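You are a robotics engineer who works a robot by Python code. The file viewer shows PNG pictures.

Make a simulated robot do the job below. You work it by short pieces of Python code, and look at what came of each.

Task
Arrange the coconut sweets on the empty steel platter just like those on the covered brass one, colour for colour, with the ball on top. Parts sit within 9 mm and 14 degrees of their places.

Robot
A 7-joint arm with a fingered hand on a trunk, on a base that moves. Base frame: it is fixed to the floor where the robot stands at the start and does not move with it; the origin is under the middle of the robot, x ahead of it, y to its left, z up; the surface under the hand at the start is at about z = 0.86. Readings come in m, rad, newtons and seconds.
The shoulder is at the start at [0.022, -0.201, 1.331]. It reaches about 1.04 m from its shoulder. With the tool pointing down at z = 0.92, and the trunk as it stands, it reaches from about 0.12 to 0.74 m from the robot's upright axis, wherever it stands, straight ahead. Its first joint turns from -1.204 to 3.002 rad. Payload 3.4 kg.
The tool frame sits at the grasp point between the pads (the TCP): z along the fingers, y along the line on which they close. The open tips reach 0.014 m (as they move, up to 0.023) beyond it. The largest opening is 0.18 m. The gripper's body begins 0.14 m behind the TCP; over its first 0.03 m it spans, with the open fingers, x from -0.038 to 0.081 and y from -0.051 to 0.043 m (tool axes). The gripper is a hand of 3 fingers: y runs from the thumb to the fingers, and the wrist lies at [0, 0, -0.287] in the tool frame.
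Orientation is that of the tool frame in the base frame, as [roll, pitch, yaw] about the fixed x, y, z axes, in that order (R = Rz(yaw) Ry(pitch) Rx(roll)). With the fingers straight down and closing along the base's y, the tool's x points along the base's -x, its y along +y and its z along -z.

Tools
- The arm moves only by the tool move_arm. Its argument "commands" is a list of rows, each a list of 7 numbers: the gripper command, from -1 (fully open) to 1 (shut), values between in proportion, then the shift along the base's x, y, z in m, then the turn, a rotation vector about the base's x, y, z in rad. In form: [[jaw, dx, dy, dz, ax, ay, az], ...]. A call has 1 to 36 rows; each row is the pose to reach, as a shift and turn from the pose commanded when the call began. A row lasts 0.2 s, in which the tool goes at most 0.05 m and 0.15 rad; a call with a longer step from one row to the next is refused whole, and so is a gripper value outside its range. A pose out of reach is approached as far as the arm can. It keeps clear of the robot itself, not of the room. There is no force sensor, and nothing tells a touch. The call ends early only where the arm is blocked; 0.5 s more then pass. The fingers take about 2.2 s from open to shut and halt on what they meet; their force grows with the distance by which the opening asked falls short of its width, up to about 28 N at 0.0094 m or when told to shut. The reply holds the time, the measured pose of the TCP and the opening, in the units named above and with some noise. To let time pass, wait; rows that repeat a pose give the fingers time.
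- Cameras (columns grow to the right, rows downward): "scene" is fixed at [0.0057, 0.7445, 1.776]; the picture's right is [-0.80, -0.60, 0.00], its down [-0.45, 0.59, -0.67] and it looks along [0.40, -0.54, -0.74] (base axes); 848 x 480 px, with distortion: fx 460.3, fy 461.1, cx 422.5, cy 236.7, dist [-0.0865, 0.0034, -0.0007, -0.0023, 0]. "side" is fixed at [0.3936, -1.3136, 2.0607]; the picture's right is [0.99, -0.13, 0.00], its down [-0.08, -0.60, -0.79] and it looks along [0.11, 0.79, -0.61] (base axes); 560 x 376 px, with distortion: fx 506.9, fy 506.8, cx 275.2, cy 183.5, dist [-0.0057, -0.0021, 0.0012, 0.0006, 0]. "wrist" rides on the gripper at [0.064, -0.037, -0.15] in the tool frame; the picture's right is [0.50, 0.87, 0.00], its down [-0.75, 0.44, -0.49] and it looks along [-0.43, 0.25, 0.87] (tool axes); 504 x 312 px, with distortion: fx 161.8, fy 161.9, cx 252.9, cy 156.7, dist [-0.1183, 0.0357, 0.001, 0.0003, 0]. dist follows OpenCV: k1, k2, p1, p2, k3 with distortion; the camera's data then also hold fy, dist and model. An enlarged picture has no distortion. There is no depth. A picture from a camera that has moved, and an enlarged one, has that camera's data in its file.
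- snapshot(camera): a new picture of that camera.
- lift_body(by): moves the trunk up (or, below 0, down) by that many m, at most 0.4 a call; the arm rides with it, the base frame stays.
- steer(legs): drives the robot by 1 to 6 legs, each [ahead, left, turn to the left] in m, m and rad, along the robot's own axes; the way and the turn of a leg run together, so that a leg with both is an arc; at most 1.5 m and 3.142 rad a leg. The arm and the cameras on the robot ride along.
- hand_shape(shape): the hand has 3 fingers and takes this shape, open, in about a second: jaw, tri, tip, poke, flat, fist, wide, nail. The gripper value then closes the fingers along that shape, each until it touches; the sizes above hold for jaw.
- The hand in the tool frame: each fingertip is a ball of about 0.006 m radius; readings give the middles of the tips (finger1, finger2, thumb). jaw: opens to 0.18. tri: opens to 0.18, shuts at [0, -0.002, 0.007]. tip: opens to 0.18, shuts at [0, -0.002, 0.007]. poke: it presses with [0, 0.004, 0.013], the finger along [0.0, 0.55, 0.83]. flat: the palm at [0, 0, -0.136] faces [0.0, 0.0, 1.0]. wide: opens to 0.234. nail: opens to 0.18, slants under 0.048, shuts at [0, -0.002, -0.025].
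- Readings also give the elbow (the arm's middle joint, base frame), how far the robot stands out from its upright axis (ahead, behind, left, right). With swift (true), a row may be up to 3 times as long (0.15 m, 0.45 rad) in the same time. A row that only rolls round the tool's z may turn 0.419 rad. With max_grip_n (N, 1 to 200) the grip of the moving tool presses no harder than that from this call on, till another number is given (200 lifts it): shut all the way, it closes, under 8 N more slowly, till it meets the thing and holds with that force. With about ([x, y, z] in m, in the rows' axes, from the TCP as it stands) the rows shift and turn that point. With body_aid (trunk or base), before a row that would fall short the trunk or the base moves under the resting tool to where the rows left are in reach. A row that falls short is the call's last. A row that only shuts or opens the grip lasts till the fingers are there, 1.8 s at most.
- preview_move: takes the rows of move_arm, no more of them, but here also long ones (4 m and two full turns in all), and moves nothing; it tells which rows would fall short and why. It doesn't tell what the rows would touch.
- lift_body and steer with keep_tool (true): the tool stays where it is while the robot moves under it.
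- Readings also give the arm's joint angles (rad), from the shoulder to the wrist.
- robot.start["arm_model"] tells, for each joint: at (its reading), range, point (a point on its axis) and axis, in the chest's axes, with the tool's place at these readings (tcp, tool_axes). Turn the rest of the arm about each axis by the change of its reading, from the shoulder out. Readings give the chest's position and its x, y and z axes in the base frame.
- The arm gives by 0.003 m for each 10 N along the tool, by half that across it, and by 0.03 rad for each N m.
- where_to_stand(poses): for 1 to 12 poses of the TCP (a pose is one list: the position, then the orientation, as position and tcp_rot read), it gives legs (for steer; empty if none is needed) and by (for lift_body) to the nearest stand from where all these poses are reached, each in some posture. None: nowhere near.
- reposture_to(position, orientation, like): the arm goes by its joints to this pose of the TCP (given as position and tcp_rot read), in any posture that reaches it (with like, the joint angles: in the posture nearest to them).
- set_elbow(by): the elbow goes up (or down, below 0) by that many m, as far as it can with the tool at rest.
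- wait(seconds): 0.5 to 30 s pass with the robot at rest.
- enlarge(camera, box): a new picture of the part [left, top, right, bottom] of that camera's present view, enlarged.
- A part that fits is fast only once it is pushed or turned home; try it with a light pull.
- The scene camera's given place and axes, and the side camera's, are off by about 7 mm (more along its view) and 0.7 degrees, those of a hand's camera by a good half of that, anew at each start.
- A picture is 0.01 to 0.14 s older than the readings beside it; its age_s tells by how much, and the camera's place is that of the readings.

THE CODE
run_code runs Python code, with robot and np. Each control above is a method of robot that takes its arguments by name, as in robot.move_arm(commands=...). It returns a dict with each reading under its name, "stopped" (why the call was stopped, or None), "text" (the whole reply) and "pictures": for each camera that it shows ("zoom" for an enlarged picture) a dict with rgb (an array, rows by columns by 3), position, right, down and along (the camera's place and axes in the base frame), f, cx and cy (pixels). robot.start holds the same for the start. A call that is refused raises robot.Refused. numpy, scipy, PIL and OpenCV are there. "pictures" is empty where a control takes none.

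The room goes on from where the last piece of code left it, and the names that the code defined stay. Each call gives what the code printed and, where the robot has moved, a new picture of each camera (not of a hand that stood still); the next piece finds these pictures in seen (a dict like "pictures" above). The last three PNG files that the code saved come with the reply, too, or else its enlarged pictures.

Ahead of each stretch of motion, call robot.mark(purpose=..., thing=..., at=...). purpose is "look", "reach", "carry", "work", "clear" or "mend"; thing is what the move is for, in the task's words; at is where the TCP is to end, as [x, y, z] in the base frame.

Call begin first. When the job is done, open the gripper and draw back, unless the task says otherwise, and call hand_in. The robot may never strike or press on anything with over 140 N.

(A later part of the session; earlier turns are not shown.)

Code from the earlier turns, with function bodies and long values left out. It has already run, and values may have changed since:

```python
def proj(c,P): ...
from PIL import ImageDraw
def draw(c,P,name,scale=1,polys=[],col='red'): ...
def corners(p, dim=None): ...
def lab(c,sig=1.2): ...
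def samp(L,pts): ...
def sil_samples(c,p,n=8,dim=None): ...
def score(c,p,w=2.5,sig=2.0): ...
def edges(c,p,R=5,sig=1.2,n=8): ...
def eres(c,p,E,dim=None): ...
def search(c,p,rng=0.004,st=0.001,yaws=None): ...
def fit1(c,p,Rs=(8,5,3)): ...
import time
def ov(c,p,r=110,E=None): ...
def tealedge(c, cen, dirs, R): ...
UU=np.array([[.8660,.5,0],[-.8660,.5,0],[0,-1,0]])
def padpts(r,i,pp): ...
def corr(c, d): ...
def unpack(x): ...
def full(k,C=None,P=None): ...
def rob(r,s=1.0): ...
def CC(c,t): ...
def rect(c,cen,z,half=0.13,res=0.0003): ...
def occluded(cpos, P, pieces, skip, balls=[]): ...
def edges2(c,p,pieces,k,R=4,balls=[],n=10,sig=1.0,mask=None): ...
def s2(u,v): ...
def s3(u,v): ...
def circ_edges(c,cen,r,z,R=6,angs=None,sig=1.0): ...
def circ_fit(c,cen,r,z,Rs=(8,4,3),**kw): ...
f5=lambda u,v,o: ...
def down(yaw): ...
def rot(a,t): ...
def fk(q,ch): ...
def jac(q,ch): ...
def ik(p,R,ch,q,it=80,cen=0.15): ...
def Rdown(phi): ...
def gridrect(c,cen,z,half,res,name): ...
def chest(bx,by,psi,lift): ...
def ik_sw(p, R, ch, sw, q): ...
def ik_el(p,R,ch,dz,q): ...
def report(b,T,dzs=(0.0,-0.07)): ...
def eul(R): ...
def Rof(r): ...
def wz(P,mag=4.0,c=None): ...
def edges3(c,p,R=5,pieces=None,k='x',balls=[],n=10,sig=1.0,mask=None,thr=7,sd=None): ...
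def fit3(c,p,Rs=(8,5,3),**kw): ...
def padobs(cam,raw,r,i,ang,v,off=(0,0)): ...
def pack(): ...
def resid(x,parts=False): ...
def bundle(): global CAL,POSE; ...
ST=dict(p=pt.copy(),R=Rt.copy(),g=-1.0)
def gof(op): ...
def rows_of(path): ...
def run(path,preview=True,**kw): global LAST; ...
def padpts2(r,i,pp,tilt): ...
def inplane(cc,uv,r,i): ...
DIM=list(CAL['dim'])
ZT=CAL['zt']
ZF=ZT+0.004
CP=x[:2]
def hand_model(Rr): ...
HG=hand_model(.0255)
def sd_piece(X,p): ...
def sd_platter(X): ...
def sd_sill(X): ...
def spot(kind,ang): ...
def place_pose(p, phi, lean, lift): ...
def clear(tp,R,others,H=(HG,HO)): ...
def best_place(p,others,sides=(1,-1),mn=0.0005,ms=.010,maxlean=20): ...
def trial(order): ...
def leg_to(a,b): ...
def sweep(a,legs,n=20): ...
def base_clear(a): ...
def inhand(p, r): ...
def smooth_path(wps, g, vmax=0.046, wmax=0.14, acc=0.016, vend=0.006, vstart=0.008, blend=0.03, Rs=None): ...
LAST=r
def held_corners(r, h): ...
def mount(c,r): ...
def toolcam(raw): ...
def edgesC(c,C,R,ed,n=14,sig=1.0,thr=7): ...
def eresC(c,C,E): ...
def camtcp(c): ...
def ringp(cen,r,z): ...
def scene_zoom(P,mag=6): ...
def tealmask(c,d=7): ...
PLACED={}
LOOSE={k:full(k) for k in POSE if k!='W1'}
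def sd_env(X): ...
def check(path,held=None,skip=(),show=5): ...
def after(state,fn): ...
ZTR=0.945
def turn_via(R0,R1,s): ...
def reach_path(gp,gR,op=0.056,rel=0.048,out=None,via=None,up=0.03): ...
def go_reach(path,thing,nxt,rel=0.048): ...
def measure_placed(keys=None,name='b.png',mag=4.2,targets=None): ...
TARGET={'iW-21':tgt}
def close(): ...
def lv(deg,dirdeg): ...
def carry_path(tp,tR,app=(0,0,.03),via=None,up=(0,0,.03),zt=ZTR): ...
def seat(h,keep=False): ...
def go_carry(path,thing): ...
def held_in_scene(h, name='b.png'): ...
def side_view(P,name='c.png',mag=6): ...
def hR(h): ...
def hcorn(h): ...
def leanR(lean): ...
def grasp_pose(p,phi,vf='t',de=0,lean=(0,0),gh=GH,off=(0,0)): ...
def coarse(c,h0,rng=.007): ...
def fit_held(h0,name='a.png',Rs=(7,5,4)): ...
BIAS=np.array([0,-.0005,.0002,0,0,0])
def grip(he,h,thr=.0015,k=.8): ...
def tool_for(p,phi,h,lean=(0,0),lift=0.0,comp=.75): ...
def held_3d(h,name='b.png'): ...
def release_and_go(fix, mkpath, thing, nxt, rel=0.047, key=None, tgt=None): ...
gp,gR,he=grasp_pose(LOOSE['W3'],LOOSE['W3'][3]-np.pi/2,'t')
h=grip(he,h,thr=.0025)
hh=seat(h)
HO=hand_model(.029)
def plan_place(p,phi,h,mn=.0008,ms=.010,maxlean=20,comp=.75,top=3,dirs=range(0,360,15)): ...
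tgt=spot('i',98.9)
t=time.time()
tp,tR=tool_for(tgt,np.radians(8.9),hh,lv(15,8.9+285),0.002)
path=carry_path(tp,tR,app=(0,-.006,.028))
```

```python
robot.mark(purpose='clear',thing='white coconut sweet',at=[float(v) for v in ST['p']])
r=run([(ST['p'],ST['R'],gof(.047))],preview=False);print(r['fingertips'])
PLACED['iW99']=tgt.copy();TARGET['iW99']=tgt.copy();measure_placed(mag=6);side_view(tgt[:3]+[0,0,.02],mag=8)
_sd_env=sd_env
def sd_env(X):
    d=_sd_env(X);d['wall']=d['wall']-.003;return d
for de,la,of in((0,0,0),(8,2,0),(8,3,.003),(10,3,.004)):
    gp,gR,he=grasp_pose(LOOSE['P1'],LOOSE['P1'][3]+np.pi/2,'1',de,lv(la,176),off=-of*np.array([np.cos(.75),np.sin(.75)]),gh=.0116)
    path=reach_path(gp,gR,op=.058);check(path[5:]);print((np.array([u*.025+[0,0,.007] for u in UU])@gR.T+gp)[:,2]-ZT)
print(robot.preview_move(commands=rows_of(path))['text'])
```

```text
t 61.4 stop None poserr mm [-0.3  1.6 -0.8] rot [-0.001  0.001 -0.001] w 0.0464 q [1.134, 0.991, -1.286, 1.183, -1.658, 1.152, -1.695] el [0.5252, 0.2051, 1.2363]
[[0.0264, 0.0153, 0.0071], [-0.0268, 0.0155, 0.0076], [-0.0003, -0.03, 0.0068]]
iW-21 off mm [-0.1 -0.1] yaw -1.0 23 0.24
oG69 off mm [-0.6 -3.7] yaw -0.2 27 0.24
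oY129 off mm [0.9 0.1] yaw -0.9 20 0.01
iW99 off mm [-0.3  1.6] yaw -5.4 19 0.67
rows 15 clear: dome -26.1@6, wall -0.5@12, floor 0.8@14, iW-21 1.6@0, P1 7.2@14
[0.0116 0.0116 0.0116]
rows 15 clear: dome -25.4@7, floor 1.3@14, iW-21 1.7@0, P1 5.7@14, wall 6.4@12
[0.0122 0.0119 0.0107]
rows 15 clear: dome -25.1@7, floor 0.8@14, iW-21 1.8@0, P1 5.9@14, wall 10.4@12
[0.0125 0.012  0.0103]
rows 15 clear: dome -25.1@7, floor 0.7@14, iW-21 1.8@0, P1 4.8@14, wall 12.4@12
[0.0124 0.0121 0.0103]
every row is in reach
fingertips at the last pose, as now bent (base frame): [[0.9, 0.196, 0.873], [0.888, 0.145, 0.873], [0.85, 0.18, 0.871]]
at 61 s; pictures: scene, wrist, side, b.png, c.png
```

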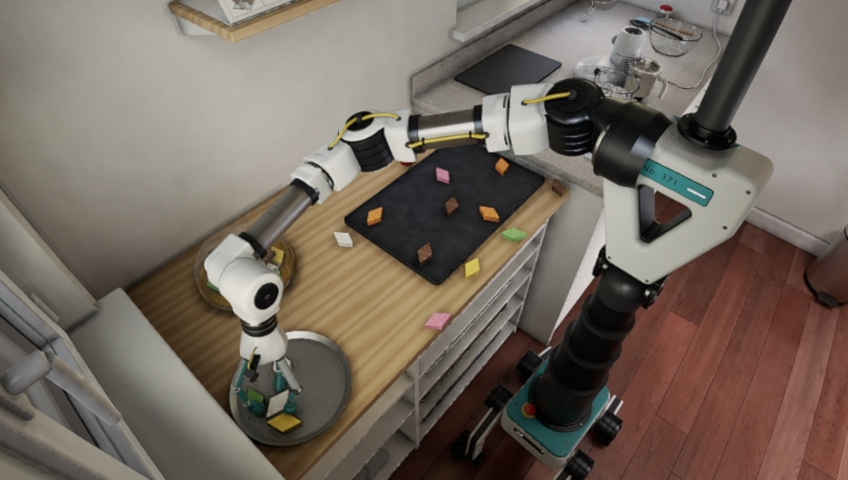

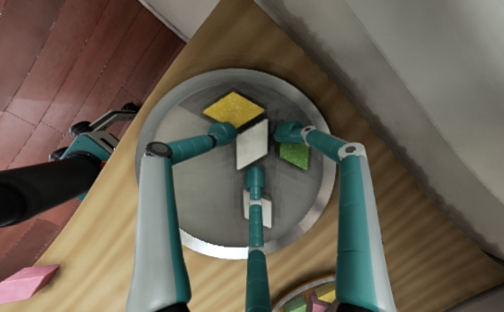

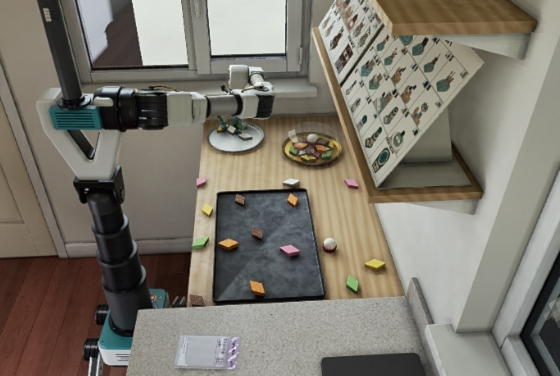

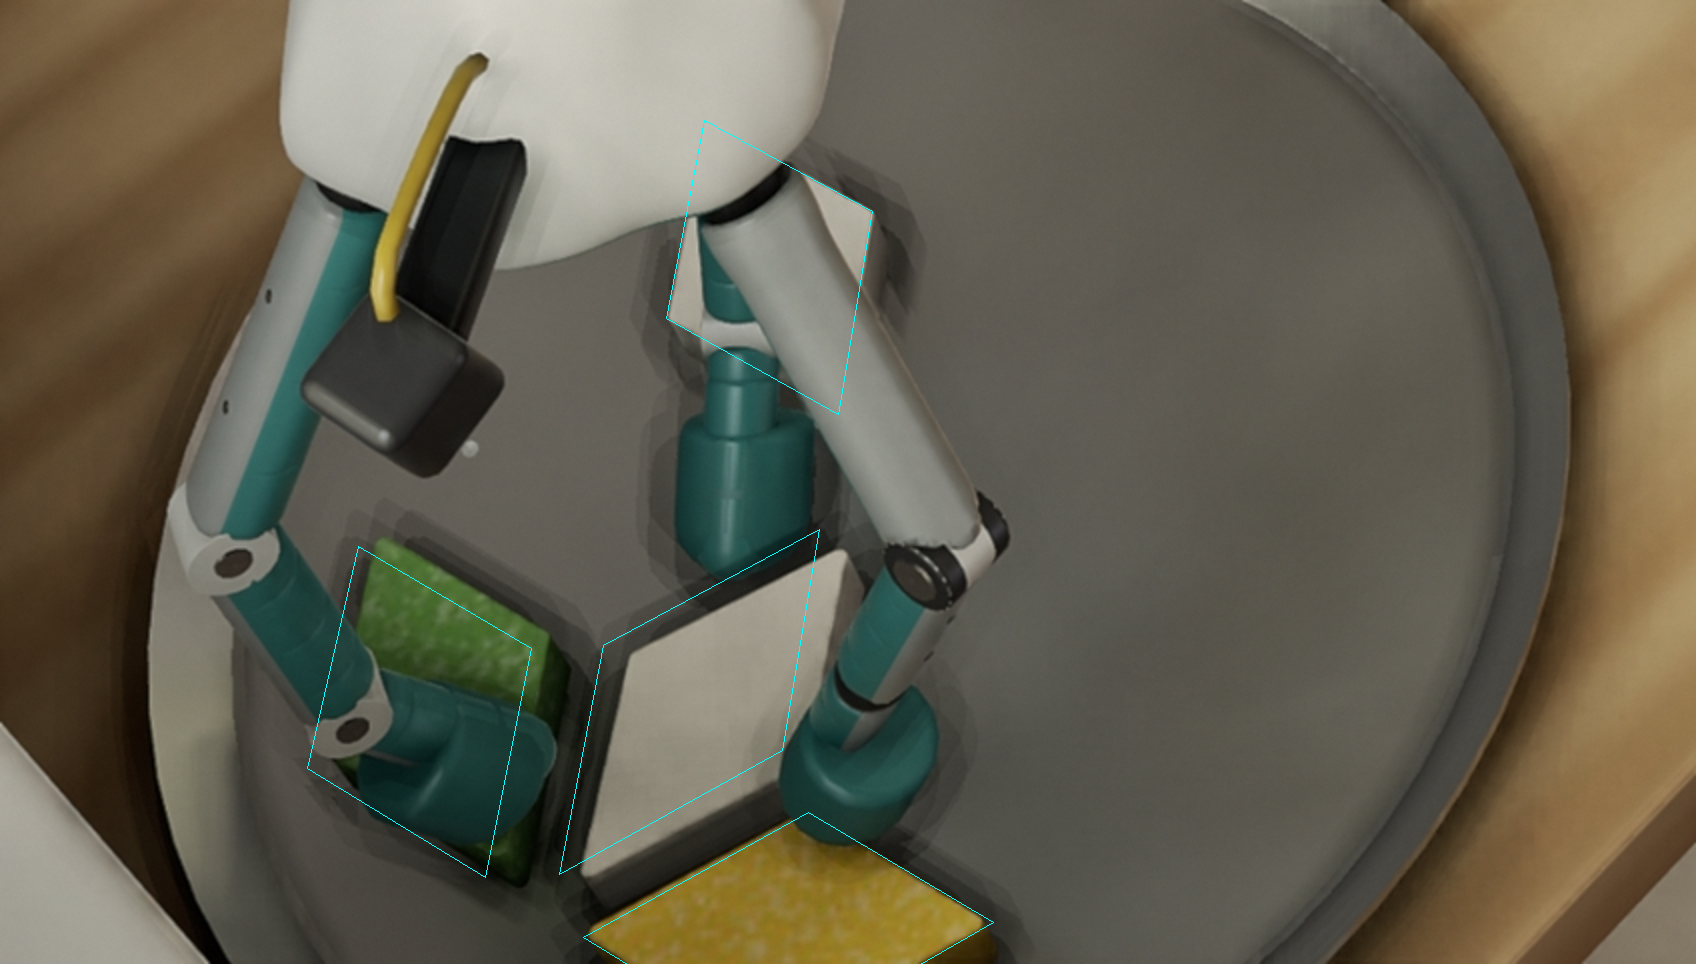

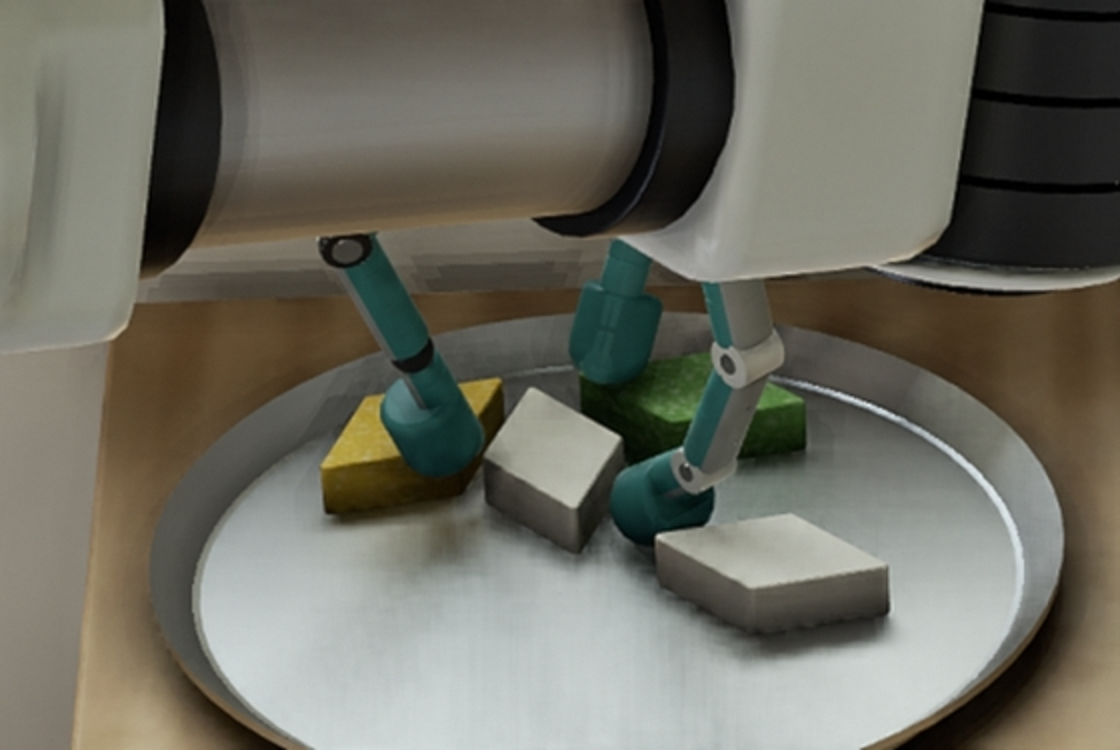

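```python
def coarse_w(c,p,rng=.008,m=None):
    L=lab(c,2.0);best=(-1,None)
    for dw in np.radians([-9,-6,-3,0,3,6,9]):
        q0=proj(c,corners(p+[0,0,0,dw])[:4]);J=np.array([proj(c,p[:3]+d)[0]-proj(c,p[:3])[0] for d in([.001,0,0],[0,.001,0])]);P=[];N=[]
        for a in range(4):
            d=q0[(a+1)%4]-q0[a];P.append(q0[a]+np.linspace(.1,.9,10)[:,None]*d);N.append(np.tile(np.array([d[1],-d[0]])/np.linalg.norm(d),(10,1)))
        P=np.concatenate(P);N=np.concatenate(N)
        for dx in np.arange(-rng,rng+1e-9,.0007):
            for dy in np.arange(-rng,rng+1e-9,.0007):
                Q=P+np.array([dx,dy])*1e3@J;g=np.sqrt(np.linalg.norm(samp(L,Q+2.5*N)-samp(L,Q-2.5*N),axis=1))
                if m is not None: g=np.where(m[Q[:,1].astype(int).clip(0,m.shape[0]-1),Q[:,0].astype(int).clip(0,m.shape[1]-1)]>0,4,g)
                if g.mean()>best[0]: best=(g.mean(),p+[dx,dy,0,dw])
    return best[1]
def measure_placed(new=None,keys=None,name='b.png',mag=4.2,scale=1.5):
    c=scene_zoom(np.r_[CP,ZF+.015],mag);m=tealmask(c)
    if new: PLACED[new]=coarse_w(c,TARGET[new],m=m)
    out=[]
    for k in (keys or PLACED):
        p=PLACED[k];p1,E,e=fit3(c,p,Rs=(4,3,3),pieces=PLACED,k=k,mask=m);t=TARGET[k]
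        if e<1.0 and len(E)>=16: PLACED[k]=p1
        p1=PLACED[k];dy=(np.degrees(p1[3]-t[3])+90)%180-90;out.append('%s (%.1f,%.1f) %.1f° n%d e%.2f'%(k,*((p1-t)[:2]*1e3),dy,len(E),e))
    print('\n'.join(out));im=draw(c,None,None,2,polys=[corners(TARGET[k])[:4] for k in PLACED]);d=ImageDraw.Draw(im)
    for k in PLACED:
        q=(proj(c,corners(PLACED[k])[:4])+.5)*2-.5;d.line([tuple(x) for x in q]+[tuple(q[0])],fill='red')
    im.crop((330,0,1400,964)).save(name);return c
measure_placed('iW99');
```

```text
iW-21 (0.0,-0.0) -0.1° n23 e0.23
oG69 (-0.4,-3.7) -0.5° n20 e0.19
oY129 (0.9,0.2) -0.8° n39 e0.02
iW99 (-4.7,-1.1) -2.1° n38 e0.08
at 61 s; pictures: b.png
```

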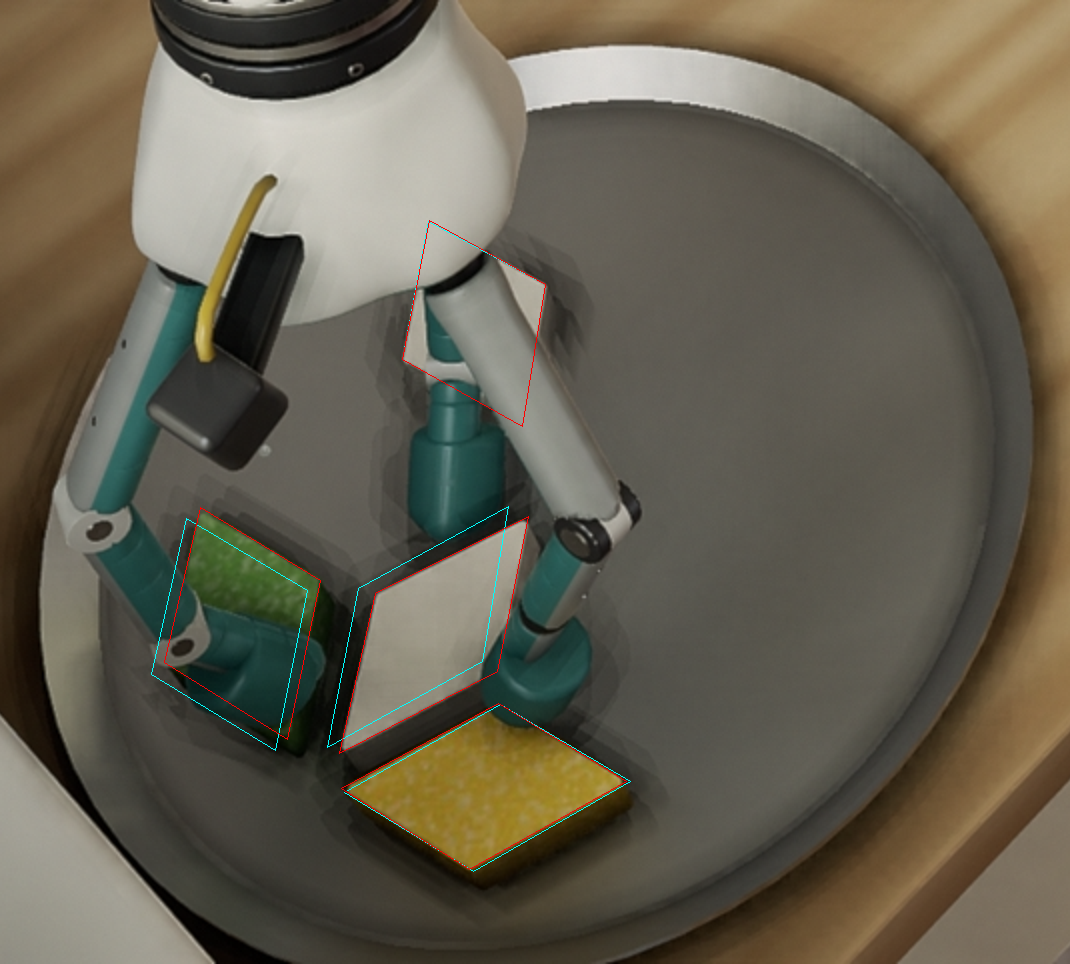

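```python
gp,gR,he=grasp_pose(LOOSE['P1'],LOOSE['P1'][3]+np.pi/2,'1',8,lv(3,176),off=-.004*np.array([np.cos(.75),np.sin(.75)]),gh=.0116)
def reach_path(gp,gR,op=0.056,rel=0.047,out=None,via=None,up=0.03,app=(0,0,.04),zt=ZTR):
    p0,R0=ST['p'],ST['R'];o=np.array([0,0,up]) if out is None else np.array(out);via=[np.array(v,float) for v in(via or[])]
    a=p0+o;b=gp+np.array(app);zt=max(zt,a[2]+.01);un=lambda d:np.r_[d[:2]/np.linalg.norm(d[:2]),0]
    pts=[a+un((via[0] if via else b)[:2]-a[:2])*.05]+[np.r_[v[:2],0] for v in via]+[b-un(b[:2]-(via[-1] if via else a)[:2])*.04]
    pts=[np.r_[q[:2],zt] for q in pts];S=np.r_[0,np.cumsum(np.linalg.norm(np.diff(pts,axis=0),axis=1))]
    w=[(a,R0)]+[(q,turn_via(R0,gR,.08+.92*s/S[-1])) for q,s in zip(pts,S)]+[(b,gR),(gp,gR)]
    path=smooth_path(w,gof(op),vstart=.006,vend=.004,blend=.02 if not via else .025)
    return [(p,R,gof(rel) if p[2]<p0[2]+.018 and i<5 else g) for i,(p,R,g) in enumerate(path)]
def carry_path(tp,tR,app=(0,0,.03),via=None,up=(0,0,.03),zt=ZTR):
    path=reach_path(tp,tR,out=up,via=via,app=app,zt=max(zt,tp[2]+app[2]+.012));return [(p,R,1.0) for p,R,g in path]
path=reach_path(gp,gR,op=.058,via=[(.62,.31),(.74,.215)],app=(-.006,0,.04));check(path,show=6)
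robot.mark(purpose='reach',thing='pink coconut sweet',at=[float(v) for v in gp]);r=run(path)
h=fit_held(he+BIAS);measure_placed();draw(scene_zoom(gp+[0,0,.1],4),None,'c.png',1);
```

```text
rows 21 clear: floor 0.8@20, platter 1.1@0, oY129 2.8@0, oG69 3.2@0, iW-21 4.1@0, P1 4.6@19
t 66.1 stop None poserr mm [ 1.  -1.1 -0.6] rot [0.    0.001 0.003] w 0.0582 q [0.874, 1.587, -1.592, 0.731, -1.016, 1.068, -2.428] el [0.5804, -0.0004, 1.3118]
held mm [ 7.6 -1.5  4.6] deg [  1.9  -0.7 128.3] | vs expected [ 2.  -0.5  0.6] [-1.  -0.2  0.3] 84 0.25
iW-21 (0.1,-0.1) -0.3° n59 e0.25
oG69 (-0.4,-3.7) -0.4° n46 e0.21
oY129 (0.9,0.2) -0.8° n41 e0.02
iW99 (-4.7,-1.1) -2.1° n51 e0.20
at 66 s; pictures: scene, wrist, side, a.png, b.png, c.png
```

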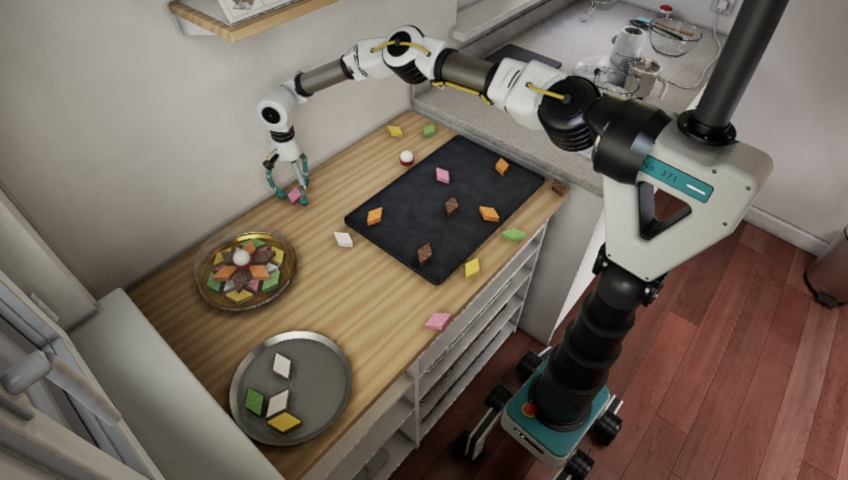

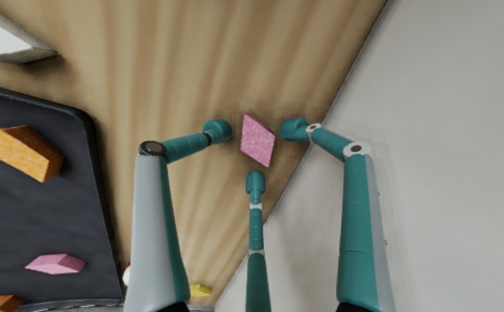

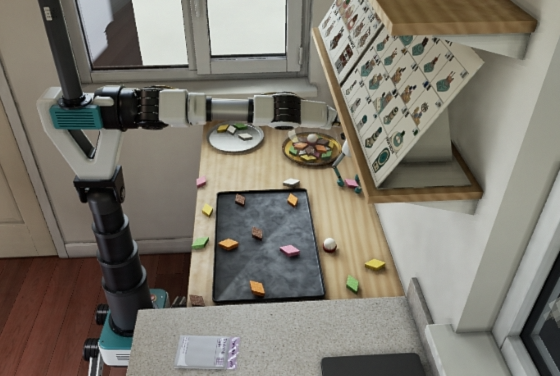

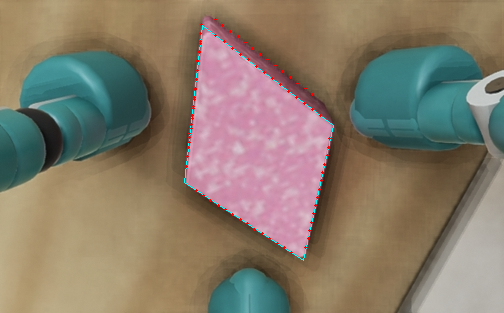

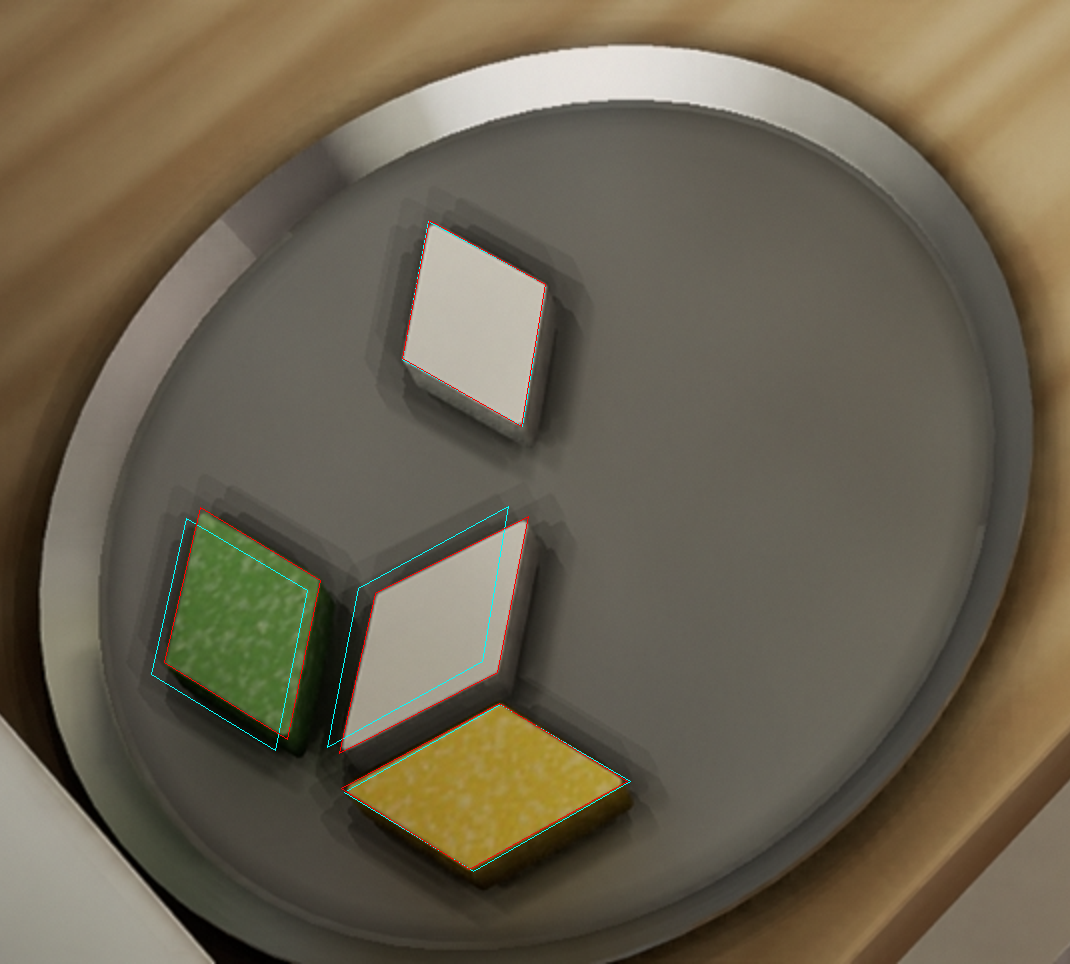

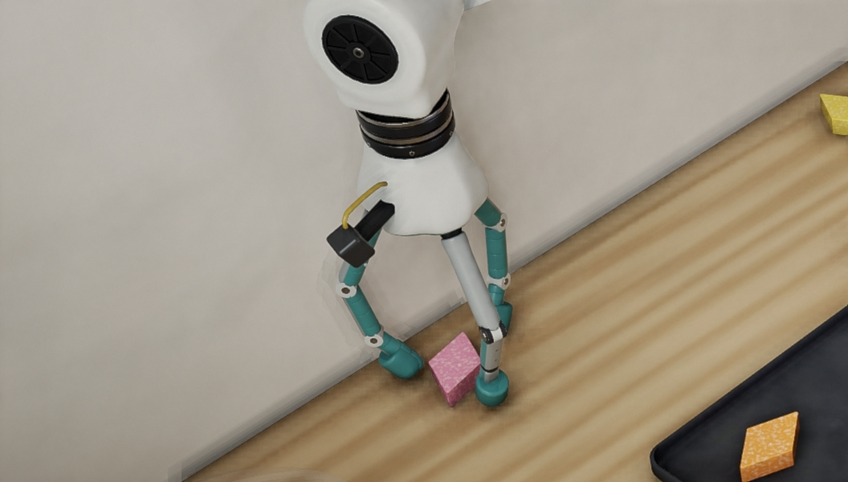

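```python
d=ST['R']@np.array([.004,0,0]);d[2]=-.0008;p=ST['p']+d
r=run([(p,ST['R'],ST['g']),(p,ST['R'],1.0)],preview=False,max_grip_n=5);print(r['fingertips']);h=fit_held(h+[-.005,.002,-.0008,0,0,0])
```

```text
t 68.6 stop None poserr mm [ 0.1 -1.1 -0.8] rot [0.    0.001 0.003] w 0.0372 q [0.878, 1.58, -1.587, 0.73, -1.028, 1.072, -2.417] el [0.579, 0.0024, 1.3136]
[[0.0224, 0.0131, 0.0074], [-0.0202, 0.0119, 0.0063], [0.0004, -0.022, 0.0059]]
held mm [2.5 1.2 3.9] deg [  2.   -0.9 126.1] | vs expected [-0.1  0.7  0.1] [ 0.1 -0.2 -2.2] 83 0.27
at 69 s; pictures: scene, wrist, side, a.png
```

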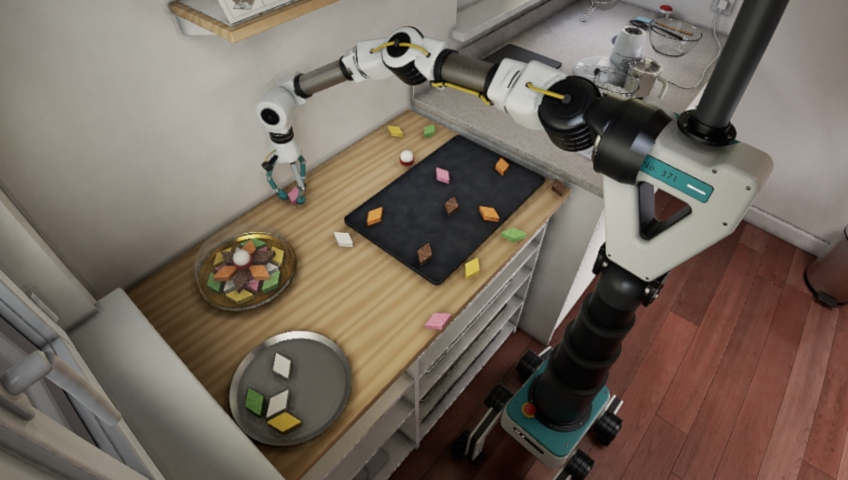

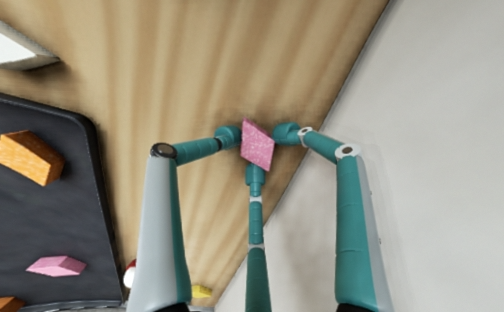

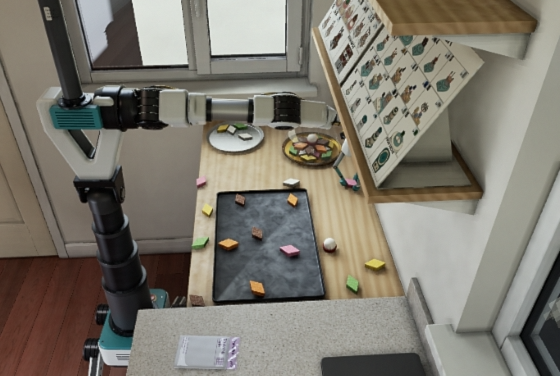

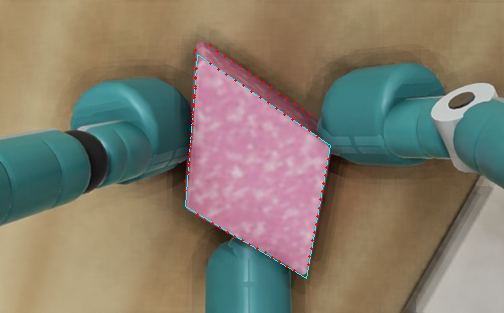

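```python
LOOSE.pop('P1');KICK=0.15
def tool_for(p,phi,h,lean=(0,0),lift=0.0,comp=None):
    Rl=leanR(lean);C=corners(p,[DIM[0]-.001,DIM[1]-.0003,DIM[2]])[4:];cen=C.mean(0);Cr=(C-cen)@Rl.T
    R=Rl@Rdown(phi)@hR(h).T;bz=cen[2]-Cr[:,2].min()+lift;fall=bz-cen[2]
    com=np.r_[p[:2]+KICK*fall*R[:2,1]/np.linalg.norm(R[:2,1]),bz+Rl[2,2]*DIM[2]/2]
    return com+Rl@[0,0,DIM[2]/2]-R@h[:3],R
def slim(H):
    pads=H[0].copy();pads[pads[:,3]<.005,3]-=.0008;return pads,H[1]
HG=slim(hand_model(.025));HO=slim(hand_model(.029))
hh=seat(h,True);tgt=spot('i',158.9);tp,tR=plan_place(tgt,np.radians(248.9),hh,dirs=range(-45,46,15))
path=carry_path(tp,tR,up=(-.006,0,.03),via=[(.74,.215),(.60,.32)]);check(path+[(tp,tR,gof(.046))],held=hh,show=7);print(robot.preview_move(commands=rows_of(path))['text'])
```

```text
lean 15 dir 0 lift 1.0 fall 5.8 clr [ 1.   0.4 65.9]
lean 16 dir 0 lift 1.0 fall 6.1 clr [ 1.8  0.3 67.6]
lean 17 dir 0 lift 1.0 fall 6.4 clr [ 2.7  0.1 69.2]
rows 22 clear: platter -0.4@21, oY129 0.4@20, floor 0.6@0, iW99 0.9@20, wall 12.3@0, iW-21 18.7@21, dome 24.8@7
every row is in reach
fingertips at the last pose, as now bent (base frame): [[0.424, 0.618, 0.889], [0.435, 0.577, 0.88], [0.397, 0.588, 0.878]]
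at 69 s; pictures: scene, wrist, side
```

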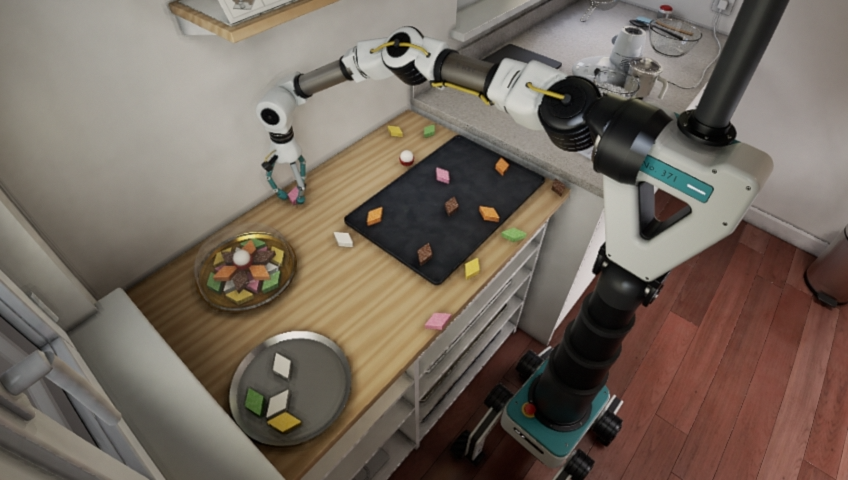

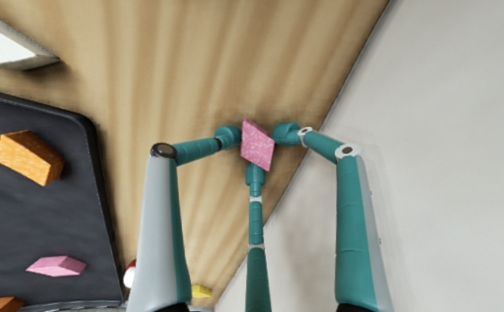

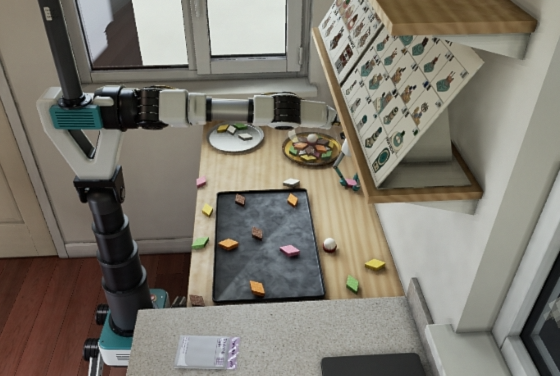

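```python
r=go_carry(path,'pink coconut sweet');h2=fit_held(h,name='a.png');x=held_3d(hh)
```

```text
t 73.9 stop None poserr mm [-2.4 -0.9 -0.9] rot [0.002 0.    0.002] w 0.0349 q [1.105, 1.011, -1.278, 1.527, -2.04, 1.243, -1.419] el [0.532, 0.1976, 1.2325]
[[0.0229, 0.0143, 0.0069], [-0.0198, 0.0118, 0.0068], [0.0001, -0.0218, 0.0073]]
held mm [2.9 1.8 3.7] deg [  2.1  -0.7 125.2] | vs expected [ 0.3  0.5 -0.1] [ 0.1  0.2 -0.9] 81 0.25
fixed cams: held off mm [-1.3 -1.   0.5] yaw 1.1 [43, 24] 0.2
at 74 s; pictures: scene, wrist, side, a.png, b.png
```

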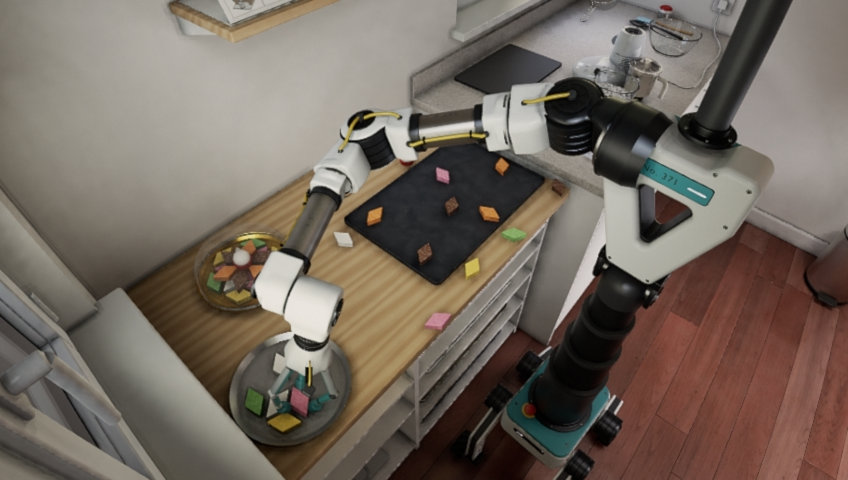

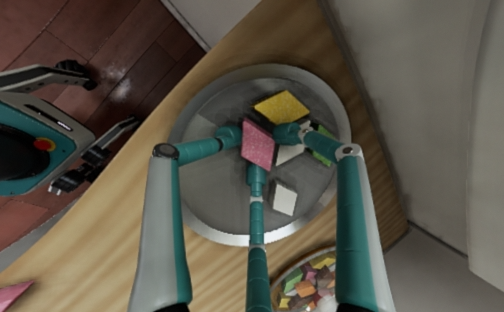

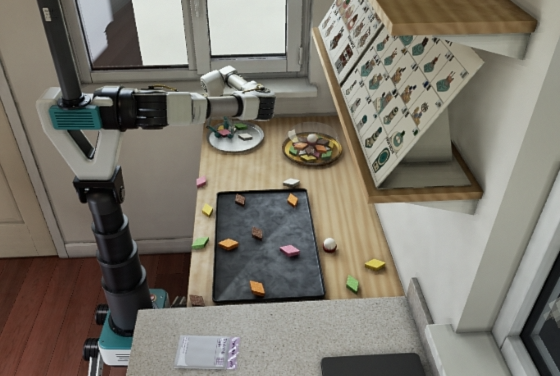

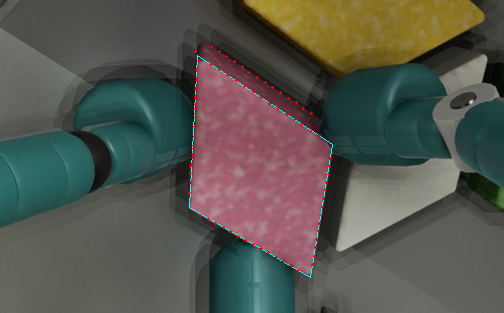

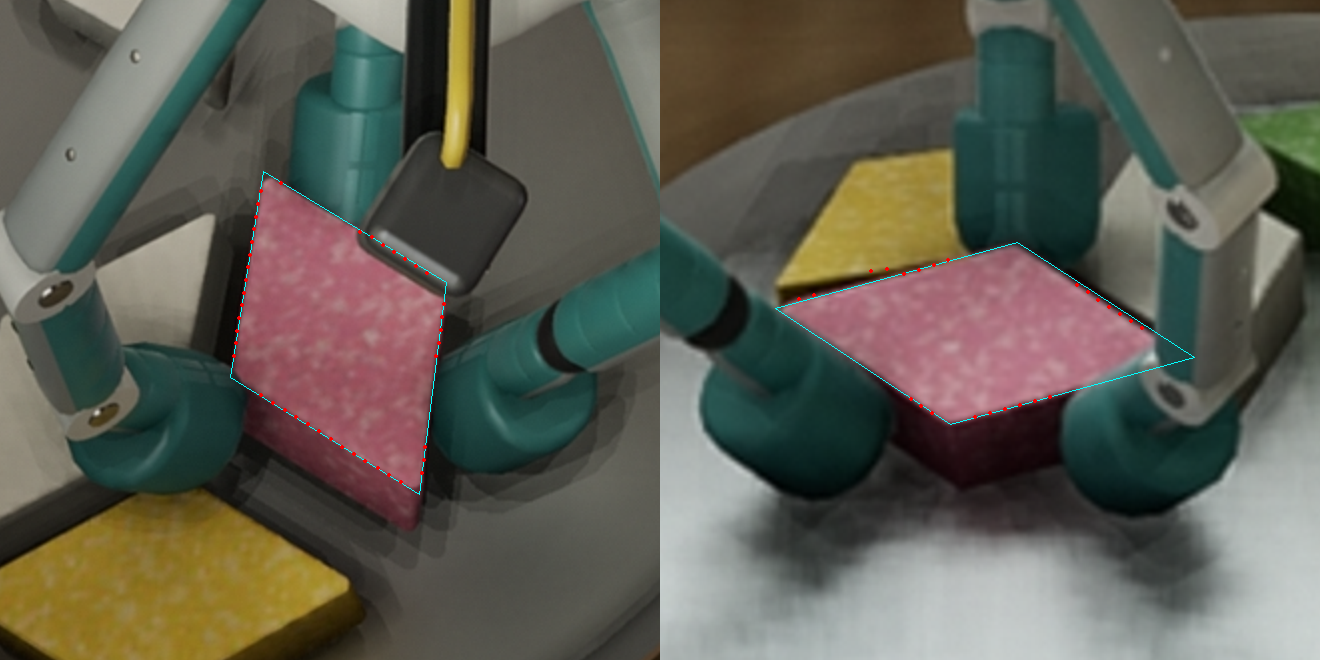

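```python
def release_and_go(fix,mkpath,thing,nxt,rel=0.047,key=None,tgt=None,first=None):
    p=ST['p']-np.array(fix)[:3];R=ST['R'];first=first or LAST['gripper_width']+.0035
    if key: PLACED[key]=tgt.copy();TARGET[key]=tgt.copy()
    path=after((p,R,gof(rel)),mkpath);after((p,R,gof(rel)),lambda:check(path,show=6))
    pre=([(p,R,1.0)] if np.linalg.norm(fix[:3])>1e-6 else [])+[(p,R,gof(first)),(p,R,gof(rel))]
    pv=robot.preview_move(commands=rows_of((pre+path)[-36:]))['text']
    if not pv.startswith('every row'): raise RuntimeError(pv)
    robot.mark(purpose='clear',thing=thing,at=[float(v) for v in p]);run(pre,preview=False)
    robot.mark(purpose='reach',thing=nxt,at=[float(v) for v in path[-1][0]]);return run(path,preview=False)
gp,gR,he=grasp_pose(LOOSE['W2'],LOOSE['W2'][3]-np.pi/2,'t')
r=release_and_go([-.0012,-.0009,.0007],lambda:reach_path(gp,gR),'pink coconut sweet','white coconut sweet',key='iP159',tgt=tgt,first=.039)
h=fit_held(he+BIAS);measure_placed('iP159');
```

```text
rows 21 clear: floor 0.3@20, platter 0.8@0, oY129 3.1@0, iP159 3.2@0, iW99 3.5@0, tray 4.4@20
t 75.4 stop None poserr mm [-0.2 -0.5 -1.2] rot [0.002 0.    0.002] w 0.0473 q [1.103, 1.011, -1.278, 1.522, -2.04, 1.239, -1.424] el [0.532, 0.1976, 1.2325]
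t 80.1 stop None poserr mm [-1.  -1.9  0.6] rot [0.001 0.    0.004] w 0.056 q [0.892, 1.819, -1.515, 1.613, -1.421, 0.955, -0.407] el [0.5645, -0.0719, 1.3715]
held mm [ 0.4 -0.9  4.1] deg [-0.6 -0.2  0.4] | vs expected [ 0.4 -0.4  0.6] [-0.6 -0.2  0.4] 70 0.22
iW-21 (0.1,-0.1) -0.3° n58 e0.25
oG69 (-0.4,-3.7) -0.3° n47 e0.21
oY129 (0.9,0.2) -0.8° n41 e0.23
iW99 (-4.7,-1.1) -2.2° n45 e0.22
iP159 (2.1,-0.4) 2.1° n59 e0.04
at 80 s; pictures: scene, wrist, side, a.png, b.png
```

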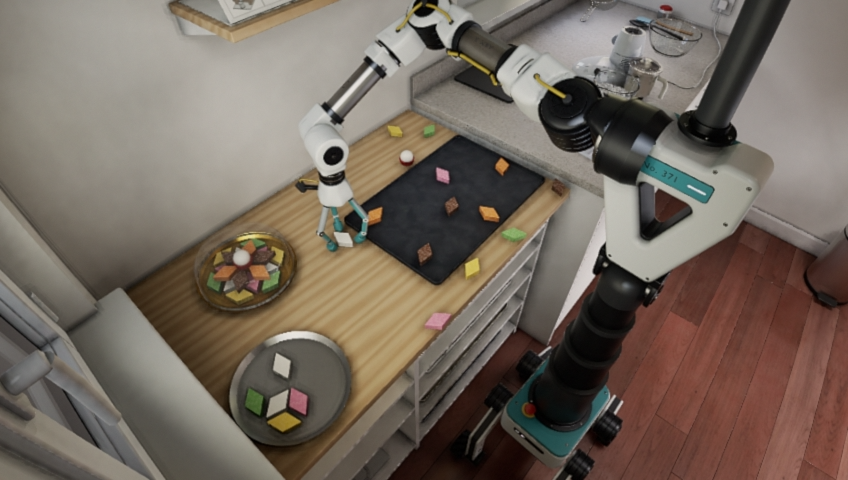

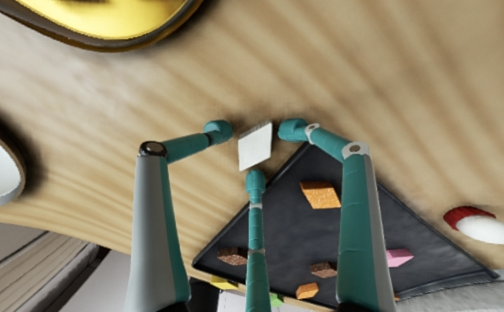

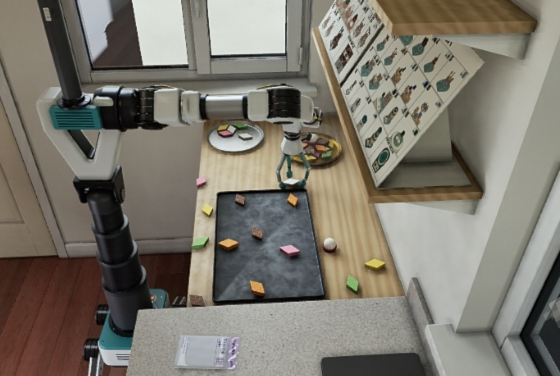

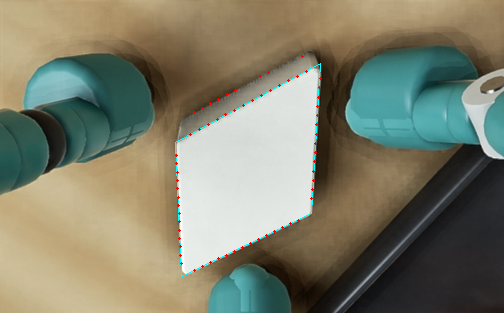

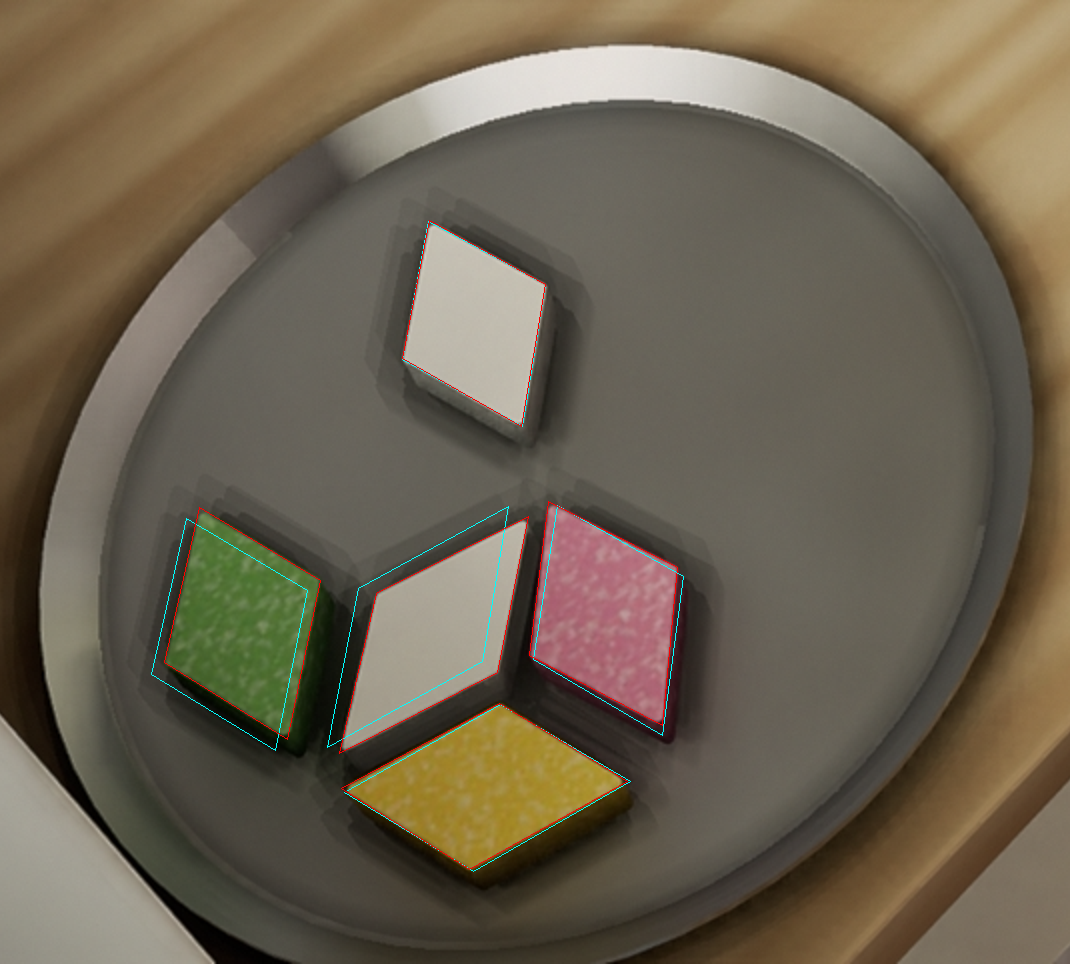

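```python
KICK=0.05
def pick_and_carry(k,he,h,tgt,phi,thing,dirs=range(-45,46,15),keep=False,via=None,app=(0,0,.03),up=(0,0,.03),go=True,maxlean=20):
    h=grip(he,h,thr=.0025);LOOSE.pop(k);hh=seat(h,keep)
    tp,tR=plan_place(tgt,np.radians(phi),hh,dirs=dirs,top=1,maxlean=maxlean)
    path=carry_path(tp,tR,via=via,app=app,up=up);b=check(path+[(tp,tR,gof(.046))],held=hh,show=7)
    bad=[kk for kk,v in b.items() if v[0]<(-.002 if kk in PLACED or kk in('floor','platter') else .001)]
    if bad or not go or abs(h[2]-.0035)>.002: print('not carried',bad);return h,hh,path,None
    go_carry(path,thing);fit_held(h,name='a.png');return h,hh,path,held_3d(hh)
tgt=spot('i',-141.1);h,hh,path,x=pick_and_carry('W2',he,h,tgt,-51.1,'white coconut sweet')
```

```text
t 81.6 stop None poserr mm [-1.2 -1.7  0.3] rot [0.001 0.    0.004] w 0.0367 q [0.892, 1.819, -1.515, 1.613, -1.421, 0.953, -0.407] el [0.5654, -0.0691, 1.3709]
[[0.0197, 0.0122, 0.0077], [-0.0215, 0.0127, 0.0072], [0.0004, -0.0255, 0.0071]]
held mm [-0.7 -0.4  3.7] deg [-0.8 -0.  -1.7] | vs expected [-0.7  0.1  0.2] [-0.8 -0.  -1.7] 70 0.25
lean 13 dir 0 lift 0.5 fall 4.7 clr [  1.4   0.7 100.1]
rows 16 clear: platter -0.1@15, iP159 0.7@14, floor 1.4@0, iW-21 5.7@15, tray 8.7@0, iW99 17.8@15, oY129 36.8@15
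t 85.1 stop None poserr mm [-0.4 -0.2 -0.4] rot [ 0.003  0.    -0.001] w 0.0362 q [1.035, 1.124, -1.243, 1.429, -1.658, 1.178, -0.531] el [0.5494, 0.1556, 1.2403]
[[0.02, 0.0111, 0.0075], [-0.0213, 0.0115, 0.007], [0.0004, -0.0255, 0.0071]]
held mm [-0.5 -1.2  4.2] deg [-0.6 -0.1 -3. ] | vs expected [ 0.2 -0.8  0.6] [ 0.1 -0.  -1.3] 69 0.23
fixed cams: held off mm [0.2 0.3 1.6] yaw 1.3 [29, 27] 0.26
at 85 s; pictures: scene, wrist, side, a.png, b.png
```

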